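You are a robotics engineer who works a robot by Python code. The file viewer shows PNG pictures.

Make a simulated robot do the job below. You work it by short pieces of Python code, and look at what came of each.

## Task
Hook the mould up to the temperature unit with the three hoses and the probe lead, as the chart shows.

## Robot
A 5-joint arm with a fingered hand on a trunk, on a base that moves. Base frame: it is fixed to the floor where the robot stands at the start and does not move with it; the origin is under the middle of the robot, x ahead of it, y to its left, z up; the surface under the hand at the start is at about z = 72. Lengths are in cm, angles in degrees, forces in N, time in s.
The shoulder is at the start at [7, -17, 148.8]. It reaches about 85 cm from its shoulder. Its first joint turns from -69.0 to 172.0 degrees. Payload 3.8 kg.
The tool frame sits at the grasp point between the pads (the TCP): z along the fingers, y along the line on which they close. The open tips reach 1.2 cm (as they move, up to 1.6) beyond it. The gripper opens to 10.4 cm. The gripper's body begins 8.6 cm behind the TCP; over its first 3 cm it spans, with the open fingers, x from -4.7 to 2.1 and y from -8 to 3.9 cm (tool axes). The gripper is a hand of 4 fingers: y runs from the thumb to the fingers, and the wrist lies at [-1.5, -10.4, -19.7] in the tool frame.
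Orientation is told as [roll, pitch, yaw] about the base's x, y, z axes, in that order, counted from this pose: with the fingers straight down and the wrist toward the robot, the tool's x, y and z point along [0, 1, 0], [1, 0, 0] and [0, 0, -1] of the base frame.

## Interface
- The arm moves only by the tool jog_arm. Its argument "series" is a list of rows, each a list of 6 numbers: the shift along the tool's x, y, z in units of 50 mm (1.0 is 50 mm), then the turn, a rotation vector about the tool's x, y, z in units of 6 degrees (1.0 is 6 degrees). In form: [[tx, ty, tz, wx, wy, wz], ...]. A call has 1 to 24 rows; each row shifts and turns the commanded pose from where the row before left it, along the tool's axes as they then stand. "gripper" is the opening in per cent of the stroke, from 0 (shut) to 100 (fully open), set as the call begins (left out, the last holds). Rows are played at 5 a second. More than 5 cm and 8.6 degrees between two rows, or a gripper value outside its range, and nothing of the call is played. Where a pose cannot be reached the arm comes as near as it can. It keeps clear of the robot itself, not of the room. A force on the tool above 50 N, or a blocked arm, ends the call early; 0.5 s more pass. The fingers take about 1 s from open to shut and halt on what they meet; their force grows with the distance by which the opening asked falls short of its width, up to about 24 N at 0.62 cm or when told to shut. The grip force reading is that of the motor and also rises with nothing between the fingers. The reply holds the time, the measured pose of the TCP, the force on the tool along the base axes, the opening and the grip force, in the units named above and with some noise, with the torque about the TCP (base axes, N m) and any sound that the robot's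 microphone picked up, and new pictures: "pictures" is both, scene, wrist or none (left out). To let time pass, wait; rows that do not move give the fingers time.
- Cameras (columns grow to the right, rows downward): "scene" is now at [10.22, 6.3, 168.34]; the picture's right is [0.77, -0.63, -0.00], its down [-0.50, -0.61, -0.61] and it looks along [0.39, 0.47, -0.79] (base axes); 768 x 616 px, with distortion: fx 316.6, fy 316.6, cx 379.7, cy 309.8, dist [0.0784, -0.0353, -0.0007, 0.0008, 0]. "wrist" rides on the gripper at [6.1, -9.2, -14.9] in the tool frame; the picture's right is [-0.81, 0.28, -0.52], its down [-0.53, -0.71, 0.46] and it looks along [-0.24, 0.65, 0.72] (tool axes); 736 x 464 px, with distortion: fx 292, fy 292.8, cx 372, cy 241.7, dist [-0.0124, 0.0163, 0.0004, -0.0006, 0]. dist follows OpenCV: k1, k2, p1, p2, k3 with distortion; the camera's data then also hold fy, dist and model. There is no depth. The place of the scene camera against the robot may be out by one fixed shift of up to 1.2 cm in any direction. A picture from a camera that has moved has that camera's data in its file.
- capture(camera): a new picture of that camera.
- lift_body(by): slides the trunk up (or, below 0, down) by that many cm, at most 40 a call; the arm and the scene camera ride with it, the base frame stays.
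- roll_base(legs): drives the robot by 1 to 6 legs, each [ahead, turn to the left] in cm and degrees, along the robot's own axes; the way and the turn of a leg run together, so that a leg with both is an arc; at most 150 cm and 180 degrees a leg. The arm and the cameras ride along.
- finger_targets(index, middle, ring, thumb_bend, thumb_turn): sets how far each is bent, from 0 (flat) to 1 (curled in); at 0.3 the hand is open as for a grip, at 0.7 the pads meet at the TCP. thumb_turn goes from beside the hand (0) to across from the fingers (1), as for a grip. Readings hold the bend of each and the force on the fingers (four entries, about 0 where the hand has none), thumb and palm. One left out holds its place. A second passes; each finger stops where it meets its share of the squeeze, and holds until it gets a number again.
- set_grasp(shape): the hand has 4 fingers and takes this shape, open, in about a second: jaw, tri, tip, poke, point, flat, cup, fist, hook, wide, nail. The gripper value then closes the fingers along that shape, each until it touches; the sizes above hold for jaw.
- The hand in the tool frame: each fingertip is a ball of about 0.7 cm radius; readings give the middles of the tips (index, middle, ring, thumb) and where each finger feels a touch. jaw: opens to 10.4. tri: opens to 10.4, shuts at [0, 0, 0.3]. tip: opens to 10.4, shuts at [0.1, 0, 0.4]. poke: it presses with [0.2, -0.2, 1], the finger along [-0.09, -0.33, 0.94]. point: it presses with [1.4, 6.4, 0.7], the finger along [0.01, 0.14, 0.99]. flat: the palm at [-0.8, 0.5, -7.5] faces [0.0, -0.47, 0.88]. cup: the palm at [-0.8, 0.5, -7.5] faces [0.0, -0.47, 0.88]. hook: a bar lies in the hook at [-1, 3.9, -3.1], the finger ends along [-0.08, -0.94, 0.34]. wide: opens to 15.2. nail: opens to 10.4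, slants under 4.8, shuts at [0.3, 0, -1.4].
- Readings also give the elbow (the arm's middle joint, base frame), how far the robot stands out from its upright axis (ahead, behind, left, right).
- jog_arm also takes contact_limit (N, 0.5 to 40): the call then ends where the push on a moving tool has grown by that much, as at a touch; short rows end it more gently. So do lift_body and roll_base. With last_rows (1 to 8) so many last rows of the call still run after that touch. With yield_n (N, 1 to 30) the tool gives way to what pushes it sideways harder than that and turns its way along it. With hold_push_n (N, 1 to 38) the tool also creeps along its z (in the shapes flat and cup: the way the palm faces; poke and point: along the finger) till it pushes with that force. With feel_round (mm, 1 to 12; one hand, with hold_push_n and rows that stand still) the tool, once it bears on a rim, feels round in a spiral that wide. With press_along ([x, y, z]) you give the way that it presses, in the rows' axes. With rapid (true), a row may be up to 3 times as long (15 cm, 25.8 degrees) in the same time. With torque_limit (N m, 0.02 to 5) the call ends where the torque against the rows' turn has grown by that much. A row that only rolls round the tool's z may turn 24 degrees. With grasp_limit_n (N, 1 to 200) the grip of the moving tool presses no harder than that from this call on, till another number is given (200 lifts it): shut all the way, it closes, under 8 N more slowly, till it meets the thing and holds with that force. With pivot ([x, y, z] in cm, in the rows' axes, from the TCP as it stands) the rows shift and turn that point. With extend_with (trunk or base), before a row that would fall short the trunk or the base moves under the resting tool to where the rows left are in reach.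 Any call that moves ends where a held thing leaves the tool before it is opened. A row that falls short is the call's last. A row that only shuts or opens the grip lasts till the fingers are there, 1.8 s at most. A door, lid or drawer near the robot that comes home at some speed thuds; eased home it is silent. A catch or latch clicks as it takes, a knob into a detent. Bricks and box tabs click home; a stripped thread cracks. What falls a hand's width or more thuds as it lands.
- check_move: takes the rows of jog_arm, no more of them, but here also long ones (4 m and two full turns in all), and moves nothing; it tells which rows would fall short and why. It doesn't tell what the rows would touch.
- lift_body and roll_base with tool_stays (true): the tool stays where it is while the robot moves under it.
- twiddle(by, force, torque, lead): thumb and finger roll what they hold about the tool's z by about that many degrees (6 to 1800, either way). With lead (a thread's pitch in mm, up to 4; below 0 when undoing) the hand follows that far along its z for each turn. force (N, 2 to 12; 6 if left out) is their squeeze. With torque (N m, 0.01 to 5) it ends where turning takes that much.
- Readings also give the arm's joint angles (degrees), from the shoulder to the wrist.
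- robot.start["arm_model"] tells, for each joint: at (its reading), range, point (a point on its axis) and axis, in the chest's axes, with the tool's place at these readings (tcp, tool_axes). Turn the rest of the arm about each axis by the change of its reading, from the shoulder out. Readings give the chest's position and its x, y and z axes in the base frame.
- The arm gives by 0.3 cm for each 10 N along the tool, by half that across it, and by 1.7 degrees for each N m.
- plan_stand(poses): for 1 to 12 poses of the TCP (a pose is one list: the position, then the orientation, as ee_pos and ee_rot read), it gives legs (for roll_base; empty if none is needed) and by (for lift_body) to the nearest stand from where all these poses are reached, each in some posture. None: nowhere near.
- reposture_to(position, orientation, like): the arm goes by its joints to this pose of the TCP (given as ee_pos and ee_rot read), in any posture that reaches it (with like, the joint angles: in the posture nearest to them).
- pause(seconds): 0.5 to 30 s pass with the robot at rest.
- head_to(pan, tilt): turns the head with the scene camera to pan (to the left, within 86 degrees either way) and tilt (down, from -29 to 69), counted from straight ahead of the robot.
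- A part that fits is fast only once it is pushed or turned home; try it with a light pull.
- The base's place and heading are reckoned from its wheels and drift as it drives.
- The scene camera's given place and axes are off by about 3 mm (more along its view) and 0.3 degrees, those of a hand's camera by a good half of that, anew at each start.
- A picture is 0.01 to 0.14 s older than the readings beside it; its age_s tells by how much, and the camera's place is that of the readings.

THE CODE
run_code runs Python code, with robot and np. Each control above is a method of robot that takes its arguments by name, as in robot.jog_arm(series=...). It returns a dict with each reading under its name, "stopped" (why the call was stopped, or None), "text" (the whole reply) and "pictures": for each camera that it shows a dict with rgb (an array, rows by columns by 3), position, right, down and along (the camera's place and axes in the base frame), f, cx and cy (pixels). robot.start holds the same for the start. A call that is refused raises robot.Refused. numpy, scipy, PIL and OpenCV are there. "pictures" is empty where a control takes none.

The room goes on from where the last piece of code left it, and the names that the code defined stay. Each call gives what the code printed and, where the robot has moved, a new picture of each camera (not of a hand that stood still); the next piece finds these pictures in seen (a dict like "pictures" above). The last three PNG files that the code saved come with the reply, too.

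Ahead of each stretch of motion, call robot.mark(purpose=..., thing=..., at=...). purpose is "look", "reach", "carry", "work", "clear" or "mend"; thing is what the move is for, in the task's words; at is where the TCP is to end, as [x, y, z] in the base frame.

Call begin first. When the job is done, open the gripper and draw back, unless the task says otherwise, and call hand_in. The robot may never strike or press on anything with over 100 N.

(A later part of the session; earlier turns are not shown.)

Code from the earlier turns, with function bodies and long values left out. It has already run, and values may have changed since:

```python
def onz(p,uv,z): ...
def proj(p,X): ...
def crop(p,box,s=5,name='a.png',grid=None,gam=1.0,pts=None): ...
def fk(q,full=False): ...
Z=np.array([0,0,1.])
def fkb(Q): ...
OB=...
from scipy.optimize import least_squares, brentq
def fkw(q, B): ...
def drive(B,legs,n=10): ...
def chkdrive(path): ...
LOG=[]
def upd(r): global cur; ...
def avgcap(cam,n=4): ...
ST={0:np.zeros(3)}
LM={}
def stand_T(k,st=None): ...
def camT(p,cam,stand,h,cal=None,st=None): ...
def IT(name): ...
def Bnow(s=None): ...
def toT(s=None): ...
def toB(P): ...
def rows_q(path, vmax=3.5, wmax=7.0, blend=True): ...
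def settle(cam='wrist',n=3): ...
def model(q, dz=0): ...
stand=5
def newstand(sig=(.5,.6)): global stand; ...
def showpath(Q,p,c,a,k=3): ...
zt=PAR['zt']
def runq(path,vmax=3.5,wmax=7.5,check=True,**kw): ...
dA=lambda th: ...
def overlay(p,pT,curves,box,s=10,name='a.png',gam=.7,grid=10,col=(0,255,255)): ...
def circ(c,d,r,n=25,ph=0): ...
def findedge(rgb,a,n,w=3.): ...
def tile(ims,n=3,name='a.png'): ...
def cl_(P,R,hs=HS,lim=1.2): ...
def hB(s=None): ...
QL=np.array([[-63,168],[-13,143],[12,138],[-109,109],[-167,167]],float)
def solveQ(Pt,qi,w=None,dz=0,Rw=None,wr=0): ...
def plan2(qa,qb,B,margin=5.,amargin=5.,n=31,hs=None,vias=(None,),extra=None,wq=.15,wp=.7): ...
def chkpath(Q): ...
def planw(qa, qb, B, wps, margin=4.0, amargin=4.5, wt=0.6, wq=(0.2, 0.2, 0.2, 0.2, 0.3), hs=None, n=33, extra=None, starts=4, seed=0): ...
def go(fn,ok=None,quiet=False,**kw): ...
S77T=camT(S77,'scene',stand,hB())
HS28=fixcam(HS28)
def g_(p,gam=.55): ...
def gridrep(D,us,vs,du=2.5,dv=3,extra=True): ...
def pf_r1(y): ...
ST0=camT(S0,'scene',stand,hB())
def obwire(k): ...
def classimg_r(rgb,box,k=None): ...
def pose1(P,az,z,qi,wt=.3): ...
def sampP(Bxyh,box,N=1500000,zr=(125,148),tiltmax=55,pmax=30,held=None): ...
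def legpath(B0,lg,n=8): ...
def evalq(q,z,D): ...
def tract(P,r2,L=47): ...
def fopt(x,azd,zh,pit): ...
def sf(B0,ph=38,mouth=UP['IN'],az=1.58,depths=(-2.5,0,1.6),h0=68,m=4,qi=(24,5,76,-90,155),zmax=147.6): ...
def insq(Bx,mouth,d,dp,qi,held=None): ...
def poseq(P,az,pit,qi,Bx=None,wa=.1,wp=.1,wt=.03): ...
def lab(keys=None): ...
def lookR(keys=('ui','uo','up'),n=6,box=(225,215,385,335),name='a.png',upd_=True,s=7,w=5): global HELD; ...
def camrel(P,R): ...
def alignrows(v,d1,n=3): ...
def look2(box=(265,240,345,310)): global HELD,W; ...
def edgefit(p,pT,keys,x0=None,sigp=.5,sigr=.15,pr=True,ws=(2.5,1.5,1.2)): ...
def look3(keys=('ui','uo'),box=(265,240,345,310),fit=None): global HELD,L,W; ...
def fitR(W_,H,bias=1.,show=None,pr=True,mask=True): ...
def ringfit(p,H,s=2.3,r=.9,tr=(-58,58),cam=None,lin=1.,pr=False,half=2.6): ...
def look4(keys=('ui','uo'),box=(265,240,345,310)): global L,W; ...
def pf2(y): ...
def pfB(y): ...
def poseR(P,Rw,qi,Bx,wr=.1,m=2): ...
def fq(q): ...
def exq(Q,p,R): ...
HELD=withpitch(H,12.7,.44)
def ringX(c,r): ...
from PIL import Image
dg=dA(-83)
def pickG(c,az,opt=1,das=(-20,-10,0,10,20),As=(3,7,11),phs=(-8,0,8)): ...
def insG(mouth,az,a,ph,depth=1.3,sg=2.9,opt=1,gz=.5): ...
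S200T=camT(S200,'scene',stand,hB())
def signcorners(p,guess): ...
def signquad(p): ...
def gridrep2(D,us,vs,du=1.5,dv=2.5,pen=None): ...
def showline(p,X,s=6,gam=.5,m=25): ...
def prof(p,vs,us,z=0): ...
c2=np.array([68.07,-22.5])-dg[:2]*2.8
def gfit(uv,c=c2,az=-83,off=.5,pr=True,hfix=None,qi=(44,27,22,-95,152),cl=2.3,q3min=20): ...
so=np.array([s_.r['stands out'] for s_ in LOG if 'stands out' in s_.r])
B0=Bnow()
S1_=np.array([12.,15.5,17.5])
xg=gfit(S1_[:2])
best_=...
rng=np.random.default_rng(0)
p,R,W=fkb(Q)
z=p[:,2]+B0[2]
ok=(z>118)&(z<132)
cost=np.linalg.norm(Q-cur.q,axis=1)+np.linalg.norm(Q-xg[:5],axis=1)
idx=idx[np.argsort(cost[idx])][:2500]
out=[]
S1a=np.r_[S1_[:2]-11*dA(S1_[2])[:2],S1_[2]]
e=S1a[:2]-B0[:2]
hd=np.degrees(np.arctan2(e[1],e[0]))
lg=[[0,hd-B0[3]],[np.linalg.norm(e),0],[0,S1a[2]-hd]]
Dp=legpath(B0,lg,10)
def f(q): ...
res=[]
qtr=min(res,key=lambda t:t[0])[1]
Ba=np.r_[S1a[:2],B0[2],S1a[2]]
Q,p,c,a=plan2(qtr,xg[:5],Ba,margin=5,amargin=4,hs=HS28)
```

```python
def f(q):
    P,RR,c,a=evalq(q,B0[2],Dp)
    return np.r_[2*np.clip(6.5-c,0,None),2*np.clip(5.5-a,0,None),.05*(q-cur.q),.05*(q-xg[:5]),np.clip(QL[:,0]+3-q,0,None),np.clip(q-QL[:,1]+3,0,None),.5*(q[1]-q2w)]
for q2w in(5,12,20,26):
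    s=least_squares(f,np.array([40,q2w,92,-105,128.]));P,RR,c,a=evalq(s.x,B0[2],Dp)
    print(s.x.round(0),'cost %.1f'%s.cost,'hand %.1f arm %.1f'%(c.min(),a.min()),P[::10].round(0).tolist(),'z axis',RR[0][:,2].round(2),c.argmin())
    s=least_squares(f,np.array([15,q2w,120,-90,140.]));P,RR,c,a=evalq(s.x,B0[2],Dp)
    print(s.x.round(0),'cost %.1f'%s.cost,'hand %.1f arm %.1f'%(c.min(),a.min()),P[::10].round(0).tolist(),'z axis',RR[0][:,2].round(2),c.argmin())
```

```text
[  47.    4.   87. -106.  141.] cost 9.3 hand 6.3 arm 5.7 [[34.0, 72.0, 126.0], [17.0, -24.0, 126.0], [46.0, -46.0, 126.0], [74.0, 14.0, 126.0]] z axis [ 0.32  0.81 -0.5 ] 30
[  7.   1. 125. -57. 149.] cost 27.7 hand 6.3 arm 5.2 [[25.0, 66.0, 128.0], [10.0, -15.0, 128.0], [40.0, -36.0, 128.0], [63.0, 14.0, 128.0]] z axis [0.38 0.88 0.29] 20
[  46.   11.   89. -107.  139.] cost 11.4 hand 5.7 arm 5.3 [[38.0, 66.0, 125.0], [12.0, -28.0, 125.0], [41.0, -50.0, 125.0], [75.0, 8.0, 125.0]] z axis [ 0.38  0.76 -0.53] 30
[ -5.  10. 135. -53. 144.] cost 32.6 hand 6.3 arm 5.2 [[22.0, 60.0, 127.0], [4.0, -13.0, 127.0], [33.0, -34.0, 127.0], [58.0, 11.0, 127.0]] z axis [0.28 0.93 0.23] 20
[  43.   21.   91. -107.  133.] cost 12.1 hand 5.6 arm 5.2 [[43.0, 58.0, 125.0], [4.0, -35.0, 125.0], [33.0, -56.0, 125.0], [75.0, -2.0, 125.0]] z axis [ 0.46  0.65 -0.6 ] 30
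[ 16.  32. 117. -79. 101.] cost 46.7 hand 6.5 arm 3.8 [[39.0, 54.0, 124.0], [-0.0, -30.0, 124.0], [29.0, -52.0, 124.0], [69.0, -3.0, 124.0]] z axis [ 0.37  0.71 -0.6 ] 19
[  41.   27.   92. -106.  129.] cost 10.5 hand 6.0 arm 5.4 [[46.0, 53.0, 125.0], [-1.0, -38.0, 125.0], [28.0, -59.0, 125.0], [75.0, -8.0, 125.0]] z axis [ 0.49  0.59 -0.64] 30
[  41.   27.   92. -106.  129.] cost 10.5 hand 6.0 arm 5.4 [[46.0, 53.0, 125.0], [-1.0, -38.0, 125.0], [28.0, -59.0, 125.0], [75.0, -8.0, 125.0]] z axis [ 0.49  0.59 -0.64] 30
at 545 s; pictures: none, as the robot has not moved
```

```python
qtr=np.array([42,21,94,-106,133.]);P,RR,c,a=evalq(qtr,B0[2],Dp);print(c.min(),a.min(),P[::10].round(0))
Pm,Rm=toT()
q1_=solveQ(Pm-Rm[:,2]*2.0,cur.q,Rw=Rm,wr=.3);q2_=solveQ(Pm-Rm[:,2]*4.5+Z*.5,q1_,Rw=Rm,wr=.3)
print(cur.q,q1_.round(1),q2_.round(1))
HELD_red=HELD;HELD=None
Q,p,c,a=planw(q2_,qtr,B0,[[36.5,48.5,100],[38,52,112]],margin=3.5,hs=HS28,starts=2);showpath(Q,p,c,a)
path=np.vstack([cur.q,q1_,Q]);rows,qq=rows_q(path,3.5,7.5);print(len(rows));print(np.round(rows[:4],2))
print(robot.check_move(series=rows[:24])['text'].split('\n')[0])
for q in qq[:5]:
    P,R=model(q);print(P.round(1),cl_(P,R,HS28,1.5))
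```

```text
5.547887567115143 4.8533789136970995 [[ 43.  58. 126.]
 [  4. -34. 126.]
 [ 33. -56. 126.]
 [ 75.  -2. 126.]]
[ 30.2  15.6  48.8 -77.5 136.1] [ 29.9  16.3  52.9 -84.7 135.6] [ 29.   17.3  59.7 -93.6 135. ]
    [ 29.  17.  60. -94. 135.] [36.1 49.3 94.5] hand 2.2 arm 6.9
    [  28.   18.   68. -101.  136.] [36.  48.7 97.7] hand 3.4 arm 9.4
    [  27.   19.   76. -106.  137.] [ 35.8  48.6 100.8] hand 3.6 arm 12.0
    [  26.   20.   82. -109.  137.] [ 36.1  49.1 103.9] hand 3.5 arm 14.5
    [  26.   21.   88. -109.  137.] [ 36.9  50.  107. ] hand 4.8 arm 16.9
    [  27.   21.   91. -109.  136.] [ 37.8  51.2 110.1] hand 6.5 arm 18.9
    [  29.   21.   94. -109.  136.] [ 38.5  52.5 113.1] hand 7.4 arm 19.6
    [  31.   21.   95. -109.  135.] [ 39.1  53.8 115.9] hand 9.1 arm 20.1
    [  34.   21.   96. -109.  134.] [ 39.9  55.  118.8] hand 10.4 arm 20.7
    [  37.   21.   96. -108.  134.] [ 41.1  56.1 121.7] hand 12.3 arm 21.4
    [  40.   21.   95. -107.  133.] [ 42.3  57.2 124.4] hand 14.6 arm 22.3
    [  42.   21.   94. -106.  133.] [ 42.9  58.  126.3] hand 16.2 arm 22.3
13
[[ 0.    0.   -0.33 -0.39 -0.22  0.12]
 [ 0.   -0.02 -0.66 -0.56 -0.26  0.14]
 [ 0.07 -0.15 -0.64 -0.15  0.23  0.14]
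 [ 0.08 -0.24 -0.61  0.09  0.34 -0.04]]
every row is in reach
[37.2 51.5 90.2] {'nutB': (1.1, [0.9, 2.2, 0.4]), 'plugC': (-0.4, [-0.9, 3.7, -3.1]), 'hoseC': (1.3, [-0.9, 3.5, -2.3]), 'plugB': (0.1, [-0.9, 2.2, 0.4])}
[36.9 50.7 91.6] {'plugC': (0.1, [-0.9, 3.4, -1.4]), 'plugB': (1.0, [-0.9, 2.2, 0.4])}
[36.3 49.4 94.5] {}
[36.1 48.8 97.8] {}
[ 35.9  48.7 101.1] {}
at 545 s; pictures: scene, wrist
```

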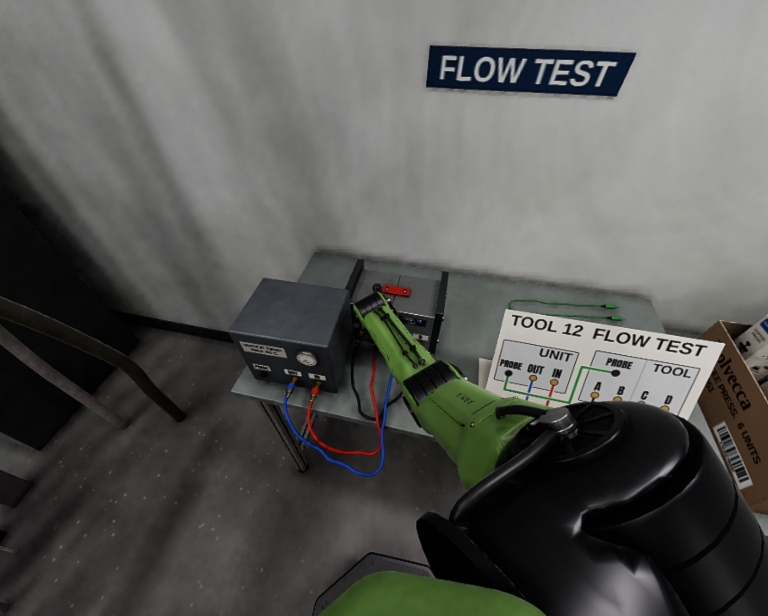

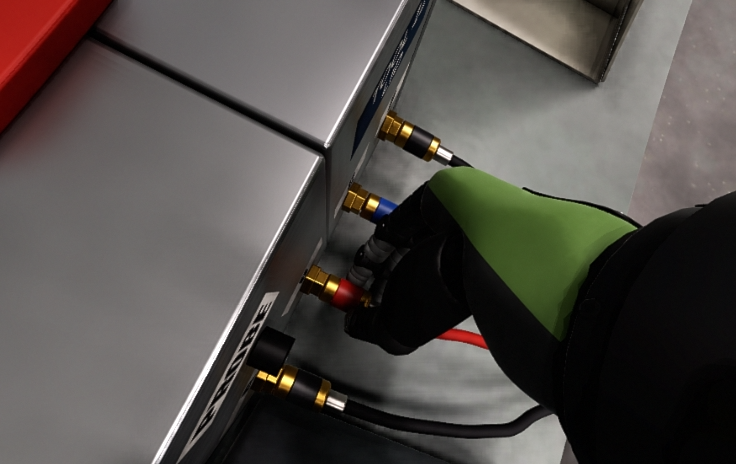

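```python
robot.mark(purpose='clear',thing='red hose plug in B',at=toB(model(qtr)[0]).round(1).tolist())
r=go('jog_arm',series=[[0]*6]*2+rows[:2],gripper=22,grasp_limit_n=8,contact_limit=8)
Q2=np.vstack([cur.q,Q[1:]])
r=runq(Q2,3.5,7.5,gripper=34)
print(toT()[0].round(1))
```

```text
[jog_arm] stopped None; time_s 549.6; ee_pos [24.84, 54.5, 94.28]; ee_rot [8.8, 23.7, -79.9]; force [0.1, 0.1, 0.0]; torque [-0.01, 0.0, -0.01]
finger_gap 2.5; gripper_force 0.0; finger forces [0.0, 0.1, 0.0, 0.0, 0.0, 0.1]
fingertips [[0.88, 1.92, 0.35], [-0.93, 1.96, 0.39], [-2.49, -0.67, -5.5], [-0.01, -1.93, 0.33]]
joint angles [28.7, 17.1, 0.0, 60.2, 0.0, -93.4, 134.9]; chest position [-34.4, 25.86, 146.18]; 
  >> joints allow a turn about the tool's z of: [0.0, 0.0]
rows 11
stopped None; time_s 552.3; ee_pos [30.42, 64.13, 126.13]; ee_rot [44.3, 38.0, -56.1]; force [-1.1, 0.3, 0.5]; torque [0.02, -0.02, -0.03]
finger_gap 3.58; gripper_force 0.0; finger forces [0.1, 0.1, 0.0, 0.1, 0.0, 0.1]
fingertips [[0.94, 2.37, 0.46], [-0.87, 2.5, 0.44], [-2.49, -0.67, -5.5], [-0.04, -2.59, 0.36]]
joint angles [42.4, 21.0, 0.0, 93.1, 0.0, -106.0, 133.0]; chest position [-34.4, 25.86, 146.18]; 
  >> joints allow a turn about the tool's z of: [0.0, 0.0]
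q err [ 0.4  0.  -0.9  0.   0. ]
[ 43.2  58.  126.1]
at 552 s; pictures: scene, wrist
```

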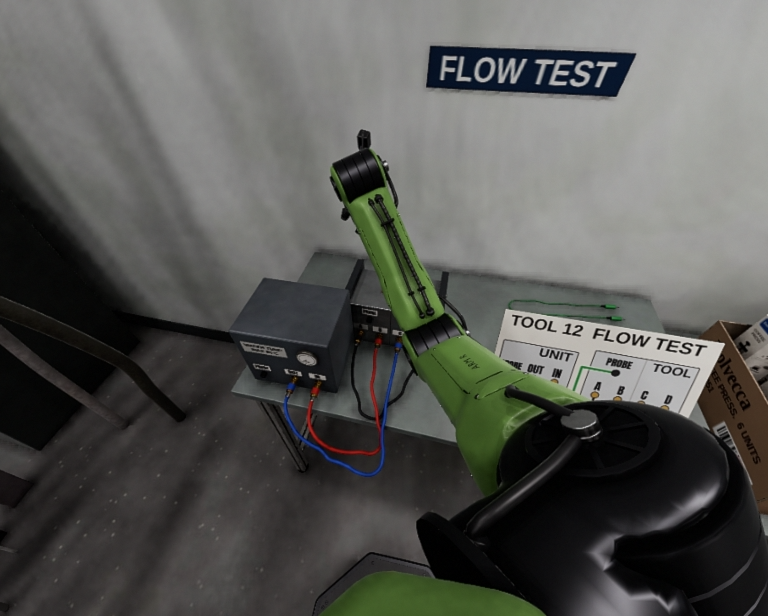

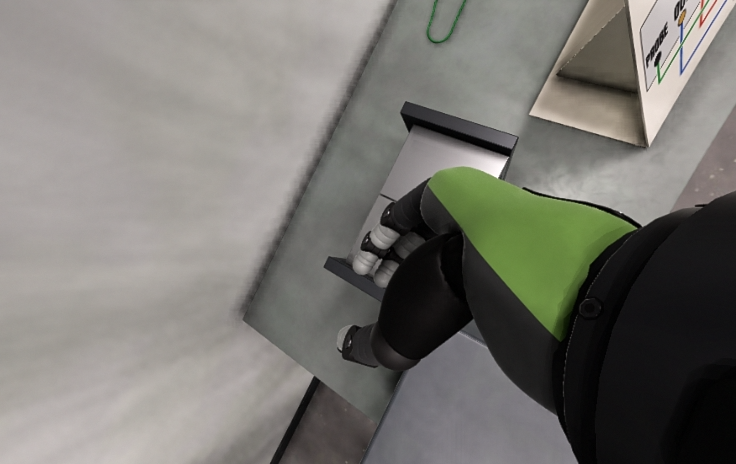

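```python
W201=avgcap('wrist',3);W201T=camT(W201,'wrist',stand,hB())
for uv in([317,378],[272,462],[321,381],[278,462]): print(uv,onz(W201T,np.array(uv,float),0).round(1),onz(W201T,np.array(uv,float),8).round(1))
print(onz(W201T,np.array([243,319.]),zt).round(1))
p2=IT('S2');Image.fromarray(p2['rgb']).save('a.png')
for z in(105,112,120):
    X=[onz(S77T,np.array(uv,float),z) for uv in([558,297],[590,278],[480,248],[622,162])];print(z,np.round(X,0).tolist(),proj(p2,X).round(0).tolist())
```

```text
[317, 378] [ 83.2 138.3   0. ] [ 80.7 133.6   8. ]
[272, 462] [ 84.5 190.9   0. ] [ 81.9 183.2   8. ]
[321, 381] [ 80.5 138.3   0. ] [ 78.1 133.6   8. ]
[278, 462] [ 81.5 188.5   0. ] [ 79.1 181.    8. ]
[80.  87.8 85.1]
105 [[27.0, -48.0, 105.0], [26.0, -62.0, 105.0], [54.0, -47.0, 105.0], [61.0, -141.0, 105.0]] [[420.0, 357.0], [450.0, 322.0], [332.0, 308.0], [467.0, 172.0]]
112 [[25.0, -40.0, 112.0], [24.0, -52.0, 112.0], [49.0, -39.0, 112.0], [55.0, -122.0, 112.0]] [[412.0, 372.0], [444.0, 334.0], [322.0, 319.0], [463.0, 176.0]]
120 [[22.0, -30.0, 120.0], [21.0, -41.0, 120.0], [43.0, -30.0, 120.0], [48.0, -101.0, 120.0]] [[399.0, 396.0], [434.0, 354.0], [306.0, 338.0], [458.0, 183.0]]
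at 552 s; pictures: a.png
```

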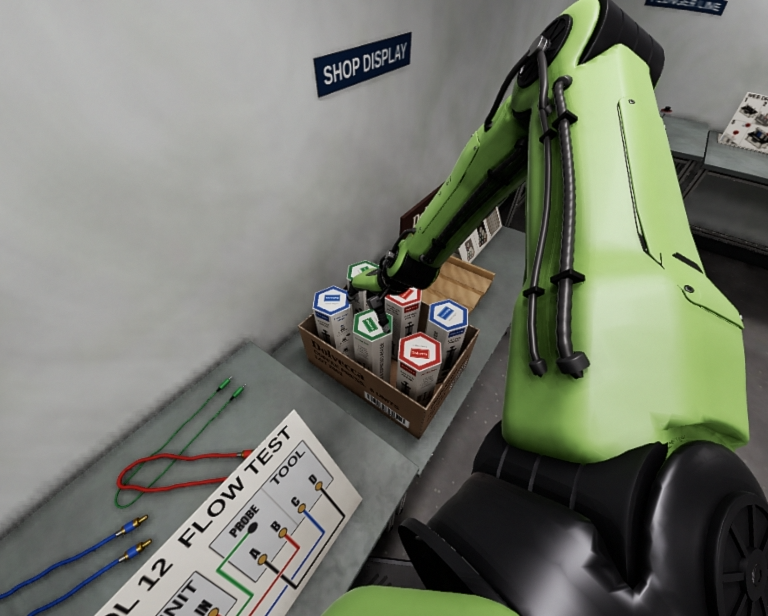

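```python
B0=Bnow();e=S1a[:2]-B0[:2];hd=np.degrees(np.arctan2(e[1],e[0]))
lg=[[0,round(hd-B0[3],1)],[round(np.linalg.norm(e),1),0],[0,round(S1a[2]-hd,1)]];Dp=legpath(B0,lg,10)
P,RR,c,a=evalq(cur.q,B0[2],Dp);print(lg,c.min(),a.min())
robot.mark(purpose='reach',thing='green probe lead plug',at=toB(np.r_[c2,zt+1.2]).round(1).tolist())
r=go('roll_base',legs=[[float(a_),float(b_)] for a_,b_ in lg]);newstand();print(Bnow(),toT()[0])
```

```text
[[0, -83.6], [36.4, 0], [0, 53.8]] 5.317869697552626 5.082835768598443
[roll_base] stopped None; time_s 560.9; ee_pos [72.63, 11.54, 126.27]; ee_rot [44.2, 38.0, -86.7]; force [0.0, 0.4, -0.3]; torque [0.0, 0.0, -0.01]
finger_gap 3.58; gripper_force 0.0; finger forces [0.1, 0.0, 0.0, 0.0, 0.0, 0.0]
fingertips [[0.86, 2.58, 0.37], [-0.87, 2.5, 0.44], [-2.49, -0.67, -5.5], [-0.04, -2.59, 0.36]]
joint angles [42.4, 21.1, 0.0, 93.1, 0.0, -105.9, 133.1]; chest position [-2.48, 11.61, 146.11]; 
[  0.49  13.03 146.11  17.26] [ 74.08  -1.97 126.27]
at 561 s; pictures: scene, wrist
```

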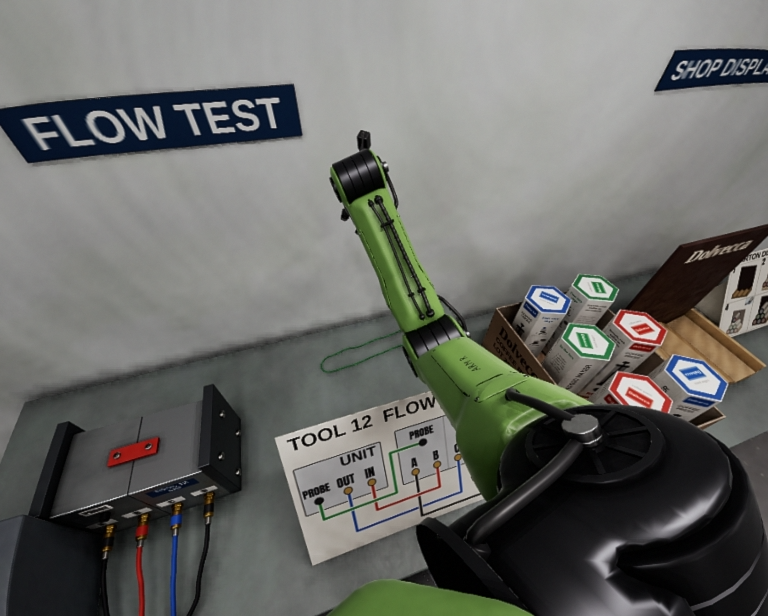

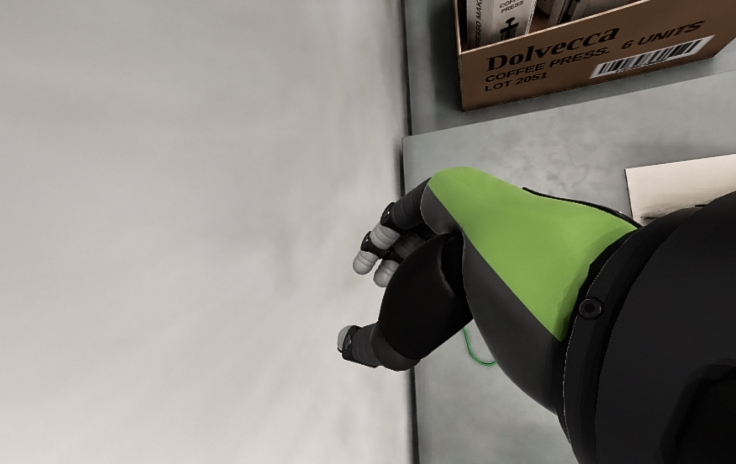

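```python
S202=avgcap('scene',4);S202T=camT(S202,'scene',stand,hB());W202=avgcap('wrist',4);W202T=camT(W202,'wrist',stand,hB())
ks=['cTL','cBL','mTFR','mTBR','mBFR','s1','s2','tabBL','seamF','seamB']
ims=[]
for k in ks:
    uv=proj(S202T,LM[k]);b=(int(uv[0])-15,int(uv[1])-15,int(uv[0])+15,int(uv[1])+15);ims.append(crop(S202T,b,8,None,gam=.6,pts=uv))
for k in('tabBR','cTR'):
    uv=proj(W202T,LM[k]);b=(int(uv[0])-15,int(uv[1])-15,int(uv[0])+15,int(uv[1])+15);ims.append(crop(W202T,b,8,None,gam=.6,pts=uv))
tile(ims,4,'a.png');print(W202T['position'])
crop(W202T,(370,100,450,464),3,'b.png',pts=proj(W202T,[[u_,v,zt] for u_ in(80.2,82) for v in(-30,-20,10,20)]+[[82,v,0] for v in(-40,-20,20,40)]))
```

```text
[ 67.57  -3.03 143.46]
at 561 s; pictures: a.png, b.png
```

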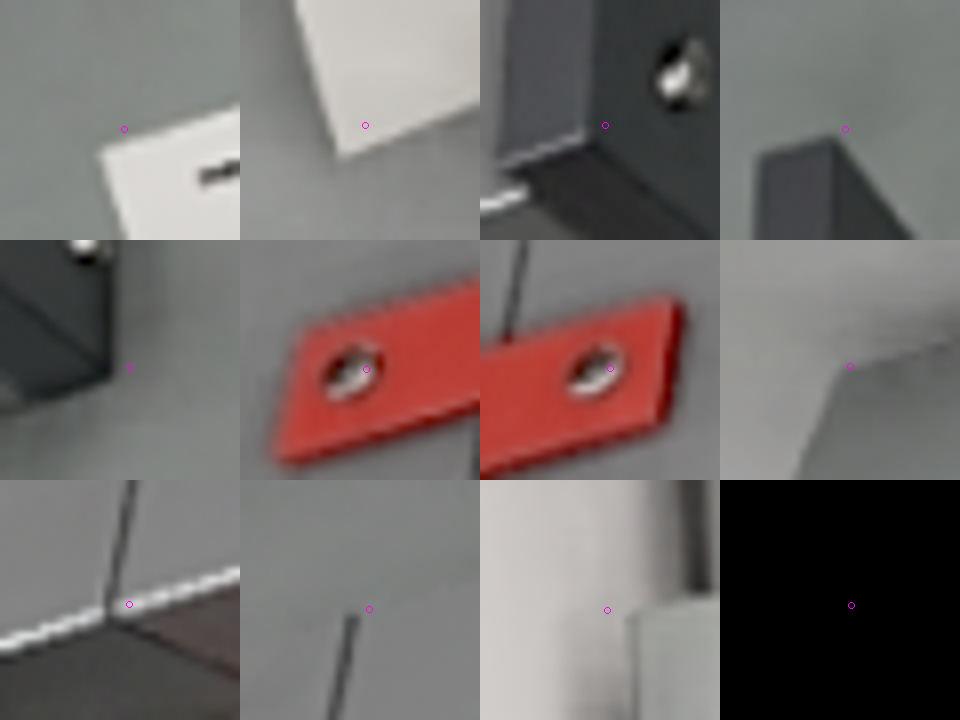

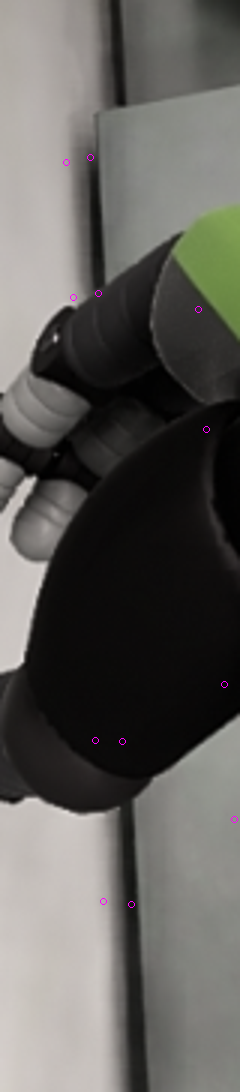

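```python
def fitstand(obs,sig=(1,1,1),apply=True):
    # obs: (raw picture, cam, X, uv)
    h=hB();base=ST[stand].copy()
    def f(x):
        st=dict(ST);st[stand]=base+x
        return np.r_[np.concatenate([(proj(camT(p,cam,stand,h,st=st),X)-uv)/.5 for p,cam,X,uv in obs]),x/np.array(sig)]
    s=least_squares(f,np.zeros(3),loss='soft_l1');print('stand corr',s.x.round(2),'res',(s.fun[:-3]*.5).round(1))
    if apply: ST[stand]=base+s.x
o=dict(mTFR=(-2.4,1.2),mTBR=(-1.4,1),mBFR=(-2.5,1.1),s1=(-1.75,.3),s2=(-1.9,.3),tabBL=(-1.4,.5),seamF=(-2.5,.6),seamB=(-1.9,1))
obs=[(S202,'scene',LM[k],proj(S202T,LM[k])+np.array(d_)) for k,d_ in o.items()]+[(W202,'wrist',LM['tabBR'],proj(W202T,LM['tabBR'])+[2.75,.9])]
fitstand(obs);Ba=Bnow();print(Ba)
S202T=camT(S202,'scene',stand,hB());W202T=camT(W202,'wrist',stand,hB())
# where does a straight step end?
for d_ in(10,11,12,13):
    gfit(Ba[:2]+d_*dA(Ba[3])[:2])
```

```text
stand corr [ 0.17 -0.54  0.23] res [ 0.1  0.  -0.2 -0.2  0.7 -0.1 -0.5  0.4 -0.3  0.5  0.6 -0.7 -0.   0.4  0.1 -0.4 -1.1 -0.2]
[  0.66  12.48 146.11  17.48]
[10.2 15.5] q [ 41.  33.  20. -95. 151.] z 138.3 h 22.9 da 18.4 a 8.0 phi 1.1 arm 2.5 hand 2.5 cost 8.7 elbow [ 50.  -6. 119.]
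[11.2 15.8] q [ 42.  31.  20. -95. 152.] z 138.5 h 20.2 da 15.8 a 7.3 phi 1.8 arm 2.2 hand 2.6 cost 7.1 elbow [ 50.  -6. 119.]
[12.1 16.1] q [ 40.  29.  26. -99. 153.] z 138.5 h 18.0 da 15.4 a 7.2 phi 1.9 arm 2.2 hand 2.7 cost 7.1 elbow [ 49.  -7. 118.]
[13.1 16.4] q [  38.   28.   31. -101.  153.] z 138.5 h 16.3 da 15.4 a 7.2 phi 1.9 arm 2.2 hand 2.7 cost 7.1 elbow [ 49.  -7. 117.]
at 561 s; pictures: none, as the robot has not moved
```

```python
xg=gfit(Ba[:2]+12*dA(Ba[3])[:2])
Q,p,c,a=plan2(cur.q,xg[:5],Ba,margin=5,amargin=4.5,hs=HS28);showpath(Q,p,c,a);print(chkpath(Q))
assert c.min()>4 and a.min()>4
r=runq(Q,3.5,7.5);print(toT()[0].round(1))
```

```text
[12.1 16.1] q [ 40.  29.  26. -99. 153.] z 138.5 h 18.0 da 15.4 a 7.2 phi 1.9 arm 2.2 hand 2.7 cost 7.1 elbow [ 49.  -7. 118.]
    [  42.   21.   93. -106.  133.] [ 74.3  -2.3 126.2] hand 6.4 arm 5.0
    [  41.   22.   88. -107.  135.] [ 73.6  -4.6 122.4] hand 7.0 arm 4.8
    [  40.   23.   83. -109.  136.] [ 72.6  -7.  118.6] hand 7.7 arm 4.6
    [  40.   24.   78. -109.  138.] [ 71.5  -9.3 115. ] hand 8.6 arm 4.5
    [  39.   25.   71. -109.  140.] [ 70.1 -11.5 111.4] hand 9.0 arm 4.5
    [  39.   26.   64. -109.  142.] [ 68.3 -13.8 108. ] hand 8.6 arm 4.6
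    [  39.   27.   57. -109.  144.] [ 66.  -15.9 104.9] hand 8.8 arm 4.9
    [  40.   27.   49. -108.  146.] [ 63.5 -18.  102. ] hand 9.5 arm 5.1
    [  40.   28.   41. -106.  148.] [ 60.9 -20.   99.3] hand 10.6 arm 5.3
    [  40.   29.   34. -103.  150.] [ 58.3 -22.   96.6] hand 10.1 arm 5.5
    [ 40.  29.  26. -99. 153.] [ 55.5 -24.   93.9] hand 7.5 arm 5.6
every row is in reach
rows 14
stopped None; time_s 564.3; ee_pos [58.37, -13.36, 93.72]; ee_rot [7.0, 2.0, -146.7]; force [-0.3, 0.1, 0.3]; torque [0.01, 0.02, 0.0]
finger_gap 3.58; gripper_force 0.0; finger forces [0.0, 0.0, 0.0, 0.1, 0.0, 0.0]
fingertips [[0.91, 2.38, 0.33], [-0.87, 2.5, 0.44], [-2.49, -0.67, -5.5], [-0.04, -2.59, 0.36]]
joint angles [40.0, 29.0, 0.0, 25.5, 0.0, -98.3, 152.5]; chest position [-2.49, 11.59, 146.11]; 
  >> joints allow a turn about the tool's z of: [0.0, 0.0]
q err [ 0.07 -0.16 -0.51  0.36 -0.11]
[ 55.5 -23.9  93.7]
at 564 s; pictures: scene, wrist
```

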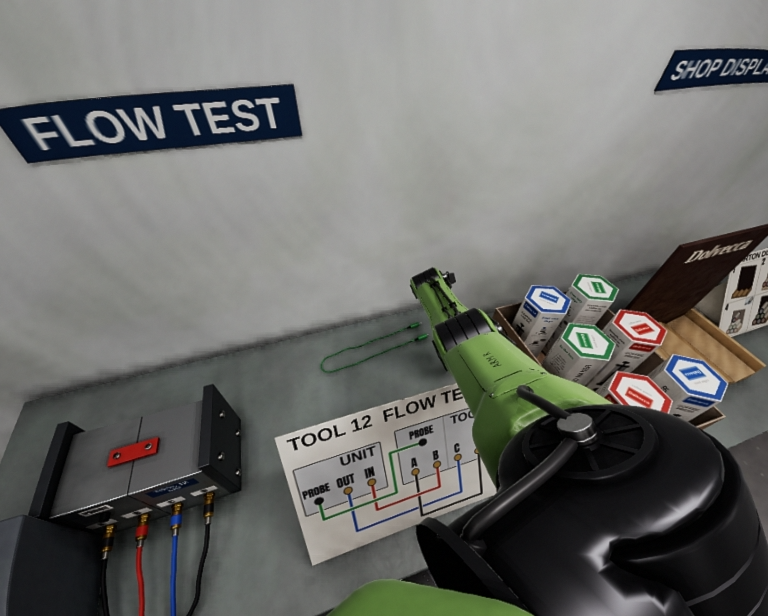

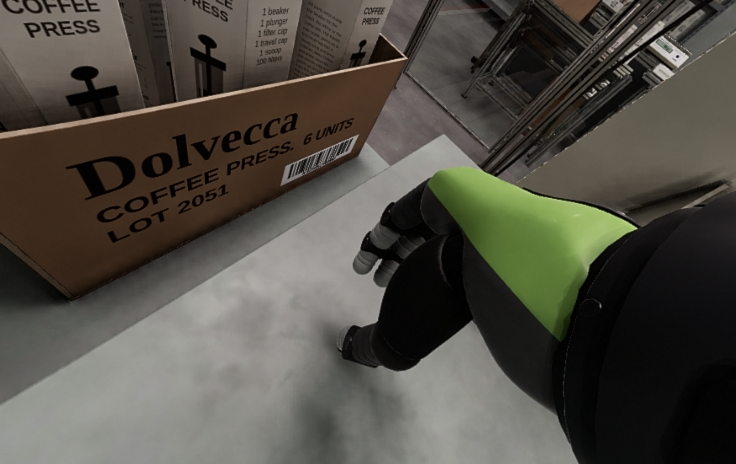

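```python
S203=avgcap('scene',6);S203T=camT(S203,'scene',stand,hB())
uv=proj(S203T,[70,-19,85.7]);b=(int(uv[0])-22,int(uv[1])-18,int(uv[0])+22,int(uv[1])+18)
def gwire(c,az,zc=None,r=.65,Lb=3.0):
    d=dA(az);l=np.cross(Z,d);c=np.r_[c[:2],zt+r if zc is None else zc]
    return np.array([c+d*s_ for s_ in(-2.7,-Lb/2,0,Lb/2,2.8)])
crop(S203T,b,20,'a.png',grid=5,pts=proj(S203T,np.vstack([gwire(c2,-83),gwire(np.array([73.3,-22])-dg[:2]*2.8,-83)])))
def gblob(p,X0,rad=7):
    uv=proj(p,X0);x0,y0=int(uv[0])-rad-3,int(uv[1])-rad;im=p['rgb'][y0:y0+2*rad,x0:x0+2*rad+6].astype(float);g=im[...,1]-(im[...,0]+im[...,2])/2
    g=np.clip(g-np.median(g)-8,0,None);yy,xx=np.mgrid[:g.shape[0],:g.shape[1]];w=g/g.sum();return np.array([x0+(w*xx).sum(),y0+(w*yy).sum()])
for p in(S203T,ST0,S200T,S77T):
    uv=gblob(p,np.r_[c2,zt+.65],5);print(uv.round(1),onz(p,uv,zt+.75).round(2))
print(c2)
```

```text
[422.  336.4] [ 67.7  -19.94  85.86]
[425.3 336.3] [ 66.65 -20.65  85.86]
[616.2 317.8] [ 67.98 -20.06  85.86]
[386.7 300.3] [ 67.48 -20.41  85.86]
[ 67.73 -19.72]
at 564 s; pictures: a.png
```

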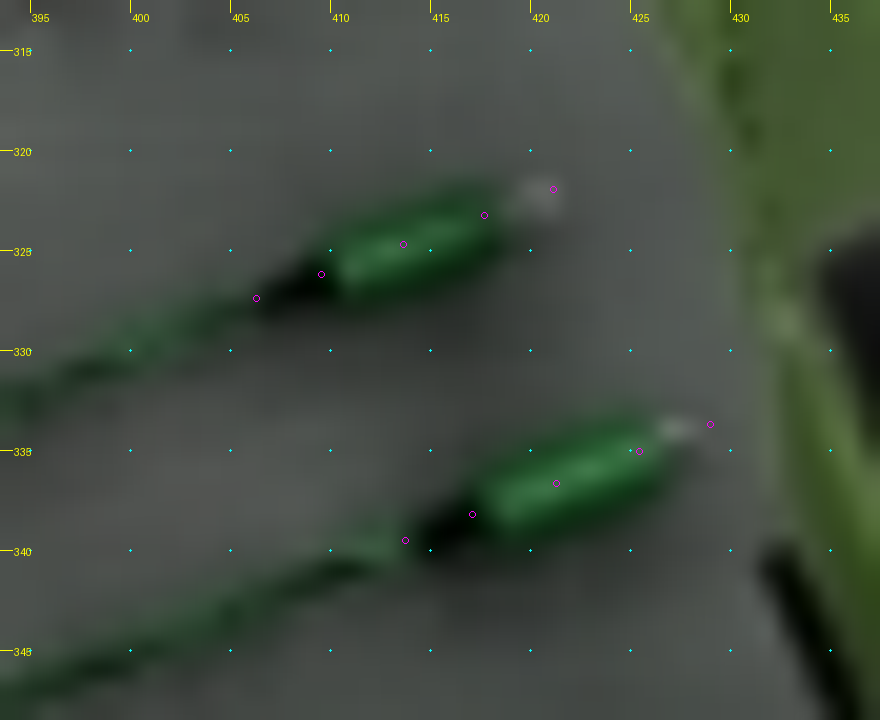

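```python
c2=np.array([67.7,-19.95]);Ba=Bnow();Pm,Rm=toT();p0=fkw(cur.q,Ba)[0];tg=c2+.9*dA(-67.6-90)[:2]
def f(x):
    b=drive((Ba[0],Ba[1],Ba[3]),[x])[-1];p=fkw(cur.q,[b[0],b[1],Ba[2],b[2]])[0]+Pm-p0;return p[:2]-tg
x=least_squares(f,[12,0.1]).x;print(x)
Dp=legpath(Ba,[x]);P,RR,c,a=evalq(cur.q,Ba[2],Dp);print(c.round(1),a.round(1),Dp[-1])
robot.mark(purpose='reach',thing='green probe lead plug',at=toB(np.r_[c2,zt+1.2]).round(1).tolist())
r=go('roll_base',legs=[[round(float(x[0]),1),round(float(x[1]),1)]],contact_limit=5);newstand();print(Bnow(),toT()[0])
```

```text
[11.95 -0.02]
[7.3 7.3 7.3 7.3 7.3 7.3 5.9 4.5 3.1] [5.6 5.6 5.9 6.2 6.7 6.9 5.5 4.  2.6] [12.05 16.05 17.46]
[roll_base] stopped None; time_s 567.2; ee_pos [68.54, -7.76, 93.71]; ee_rot [7.0, 2.0, -146.7]; force [-0.1, -0.2, 0.5]; torque [-0.02, 0.01, -0.03]
finger_gap 3.58; gripper_force 0.0; finger forces [0.0, 0.0, 0.0, 0.0, 0.0, 0.0]
fingertips [[0.91, 2.38, 0.33], [-0.87, 2.5, 0.44], [-2.49, -0.67, -5.5], [-0.04, -2.59, 0.36]]
joint angles [40.1, 29.0, 0.0, 25.4, 0.0, -98.2, 152.5]; chest position [7.79, 17.16, 146.01]; 
[ 11.81  15.93 146.01  17.47] [ 66.54 -20.35  93.71]
at 567 s; pictures: scene, wrist
```

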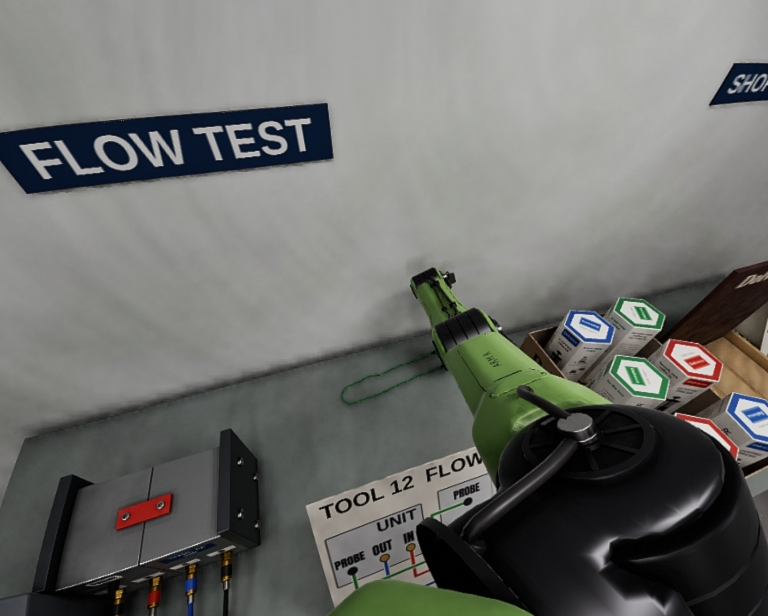

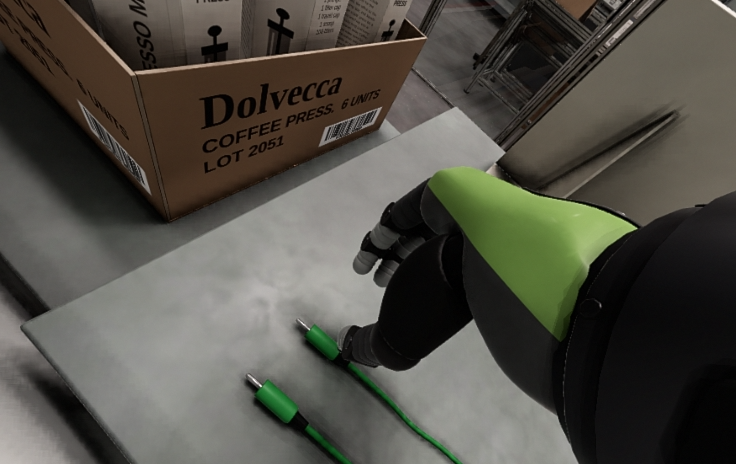

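```python
W204=settle('wrist',8);W204T=camT(W204,'wrist',stand,hB());print(toT()[0],W204T['position'])
crop(W204T,(235,305,375,450),7,'a.png',grid=10)
print(onz(W204T,np.array([21,326.]),zt),onz(W204T,np.array([455,107.]),zt))
```

```text
[ 66.68 -20.27  93.76] [ 76.03 -20.85 109.73]
[ 79.77 -33.48  85.11] [ 16.89 -33.48  85.11]
at 567 s; pictures: a.png
```

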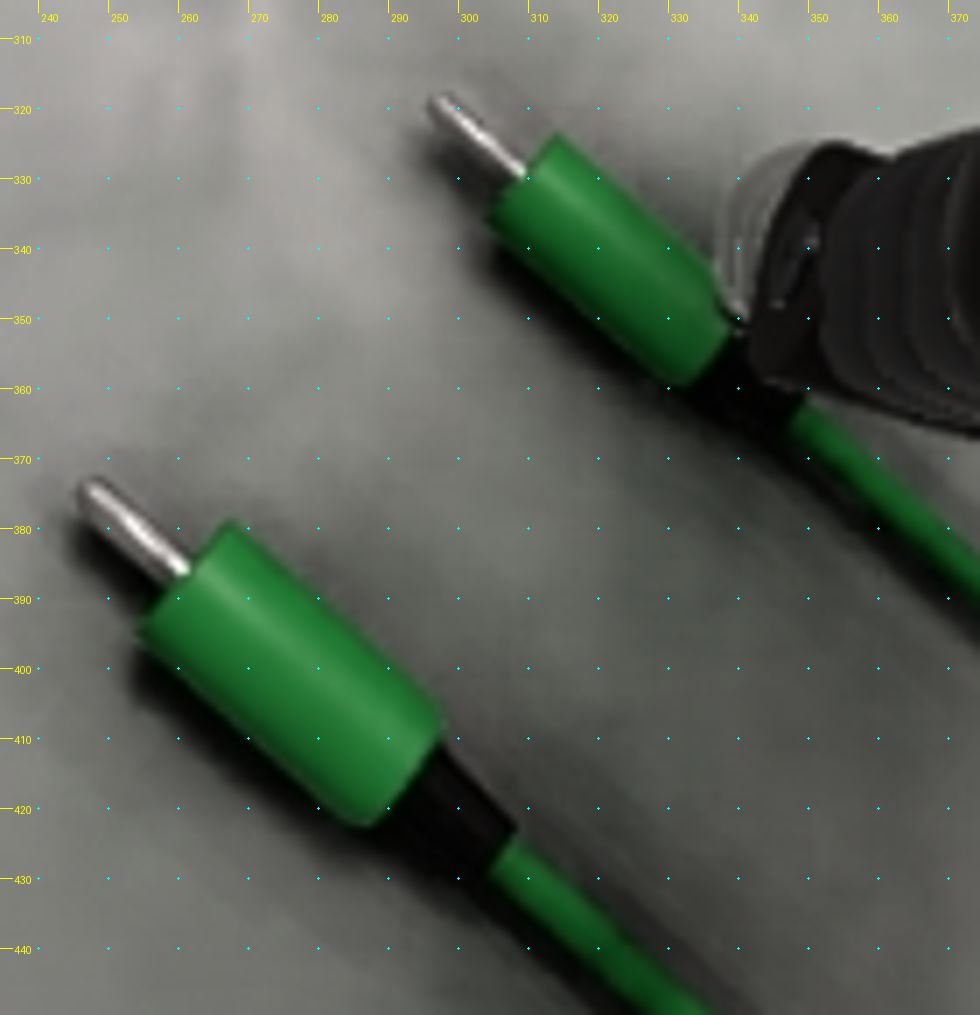

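```python
GM=dict(r=.65,Lb=3.,rp=.2,Lp=1.3)
def cylsil(pT,a,b,r,n=14,na=9):
    # 3D silhouette points of a cylinder a->b, with inner points for the normals; returns dict of arrays
    a=np.array(a,float);b=np.array(b,float);d=(b-a)/np.linalg.norm(b-a);o=pT['position'];w=o-a;w-=d*(w@d);D_=np.linalg.norm(w);e1=w/D_;e2=np.cross(d,e1)
    t0=np.arccos(r/D_);out={}
    for nm,sg in(('s1',1),('s2',-1)):
        off=r*(np.cos(t0)*e1+sg*np.sin(t0)*e2);out[nm]=a+off+np.outer(np.linspace(.06,.94,n),b-a)
    for nm,c,sg in(('ea',a,-1),('eb',b,1)):
        vis=((o-c)@d)*sg>0   # face visible -> silhouette is the far arc
        t=np.linspace(t0,2*np.pi-t0,na+4)[2:-2] if vis else np.linspace(-t0,t0,na+4)[2:-2]
        out[nm]=c+r*(np.outer(np.cos(t),e1)+np.outer(np.sin(t),e2))
    return out
def gsil(pT,c,d,G=None,parts=None):
    G=G or GM;f=c+d*G['Lb']/2;B=cylsil(pT,c-d*G['Lb']/2,f,G['r']);P=cylsil(pT,f+d*.3,f+d*(G['Lp']-.0),G['rp'],8,3)
    out={'b'+k:v for k,v in B.items()};out.update({'p'+k:v for k,v in P.items() if k!='ea'})
    out['beb']=out['beb'][[0,1,2,6,7,8]]
    return out if parts is None else {k:out[k] for k in parts}
def gcurves(pT,c,d,G=None):
    G=G or GM;S_=gsil(pT,c,d,G);f=c+d*G['Lb']/2
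    return [S_['bs1'],S_['bs2'],S_['ps1'],S_['ps2'],circ(f,d,G['r']),circ(c-d*G['Lb']/2,d,G['r']),circ(f+d*G['Lp'],d,G['rp'])]
def gedges(pT,c,d,G,w,mask=None,parts=None):
    S_=gsil(pT,c,d,G,parts);U=[];N=[];Wt=[]
    for k,X in S_.items():
        a=proj(pT,X);t=np.gradient(a,axis=0);t/=np.linalg.norm(t,axis=1)[:,None];n=np.c_[-t[:,1],t[:,0]]
        uv,st=findedge(pT['rgb'],a,n,w);wt=np.clip(st/25,0,1)
        if mask is not None: wt=wt*mask(a)
        U.append(uv);N.append(n);Wt.append(wt)
    return np.vstack(U),np.vstack(N),np.concatenate(Wt)
def gres(pT,c,d,G,E,parts=None): return ((E[0]-proj(pT,np.vstack(list(gsil(pT,c,d,G,parts).values()))))*E[1]).sum(1)*E[2]
def dAE(az,el): return np.r_[dA(az)[:2]*np.cos(np.radians(el)),np.sin(np.radians(el))]
cA=onz(W204T,np.array([276,401.]),zt+.65);cB=onz(W204T,np.array([321,342.]),zt+.65)
x=np.r_[cA[:2],-83,cB[:2],-83,.65,3,.2,1.3,0,0]
mk=lambda a:~((a[:,0]>334)&(a[:,1]<354))
def unp(x):
    G=dict(r=x[6],Lb=x[7],rp=x[8],Lp=x[9]);return G,[(np.r_[x[0:2],zt+x[6]],dAE(x[2],x[10])),(np.r_[x[3:5],zt+x[6]],dAE(x[5],x[11]))]
for w in(2.5,1.5,1.2,1.0):
    G,pl=unp(x);Es=[gedges(W204T,c_,d_,G,w,m_) for (c_,d_),m_ in zip(pl,(None,mk))]
    def f(x):
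        G,pl=unp(x);return np.r_[np.concatenate([gres(W204T,c_,d_,G,E_)/.4 for (c_,d_),E_ in zip(pl,Es)]),x[10:]/1.]
    s=least_squares(f,x,loss='cauchy');x=s.x
print(x.round(3),np.median(abs(s.fun))*.4)
G,pl=unp(x);overlay(W204T,W204T,sum([gcurves(W204T,c_,d_,G) for c_,d_ in pl],[]),np.array((235,305,375,450)),7,'a.png')
```

```text
code481:5: RuntimeWarning: invalid value encountered in arccos
  t0=np.arccos(r/D_);out={}
[ 72.69 -19.45 -84.36  67.52 -20.02 -84.28   0.65   2.97   0.05   1.37  -0.09   0.31] 0.14388120744288432
at 567 s; pictures: a.png
```

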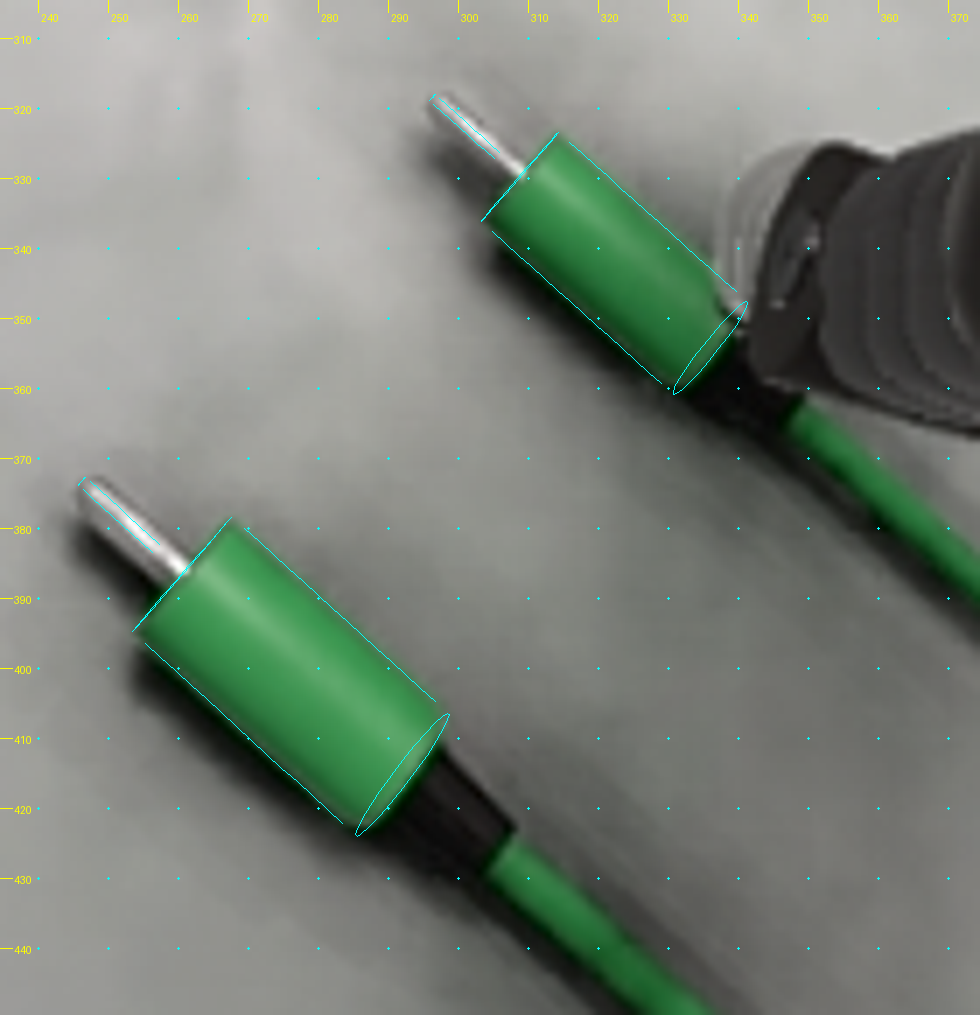

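```python
GM=dict(r=.65,Lb=3.,rp=.2,Lp=1.4);c2=x[3:5].copy();az2=x[5];c1=x[:2].copy()
def wristwire(s_,R_=3.6,h_=4.2):
    Rs,t=stand_T(s_.stand if hasattr(s_,'stand') else stand);p,R,pts,axs=fk(s_.q,True)
    W=(Rs@(s_.RC@pts.T+s_.C[:,None])).T+t;A=(Rs@s_.RC@axs.T).T
    return [circ(W[3]+A[3]*k*h_,A[3],R_) for k in(-1,1)]+[np.array([W[3]-A[3]*7,W[3]+A[3]*7]),W[2:5]],W,A
S204=avgcap('scene',4);S204T=camT(S204,'scene',stand,hB())
cv,W,A=wristwire(cur);print(W.round(1),A[3].round(2))
im1=overlay(S204T,S204T,cv,np.array((395,250,485,330)),8,None)
sv=stand;stand=sv-1;cv,W2,A2=wristwire(S202['st']);stand=sv
im2=overlay(S202T,S202T,cv,np.array((315,125,405,205)),8,None);tile([im1,im2],2)
```

```text
[[ 21.5   8.5 146. ]
 [ 23.6   1.9 146. ]
 [ 48.9  -7.4 125.2]
 [ 74.2 -13.1 113.4]
 [ 71.5 -14.8 108.9]] [-0.04 -0.93  0.37]
at 567 s; pictures: a.png
```

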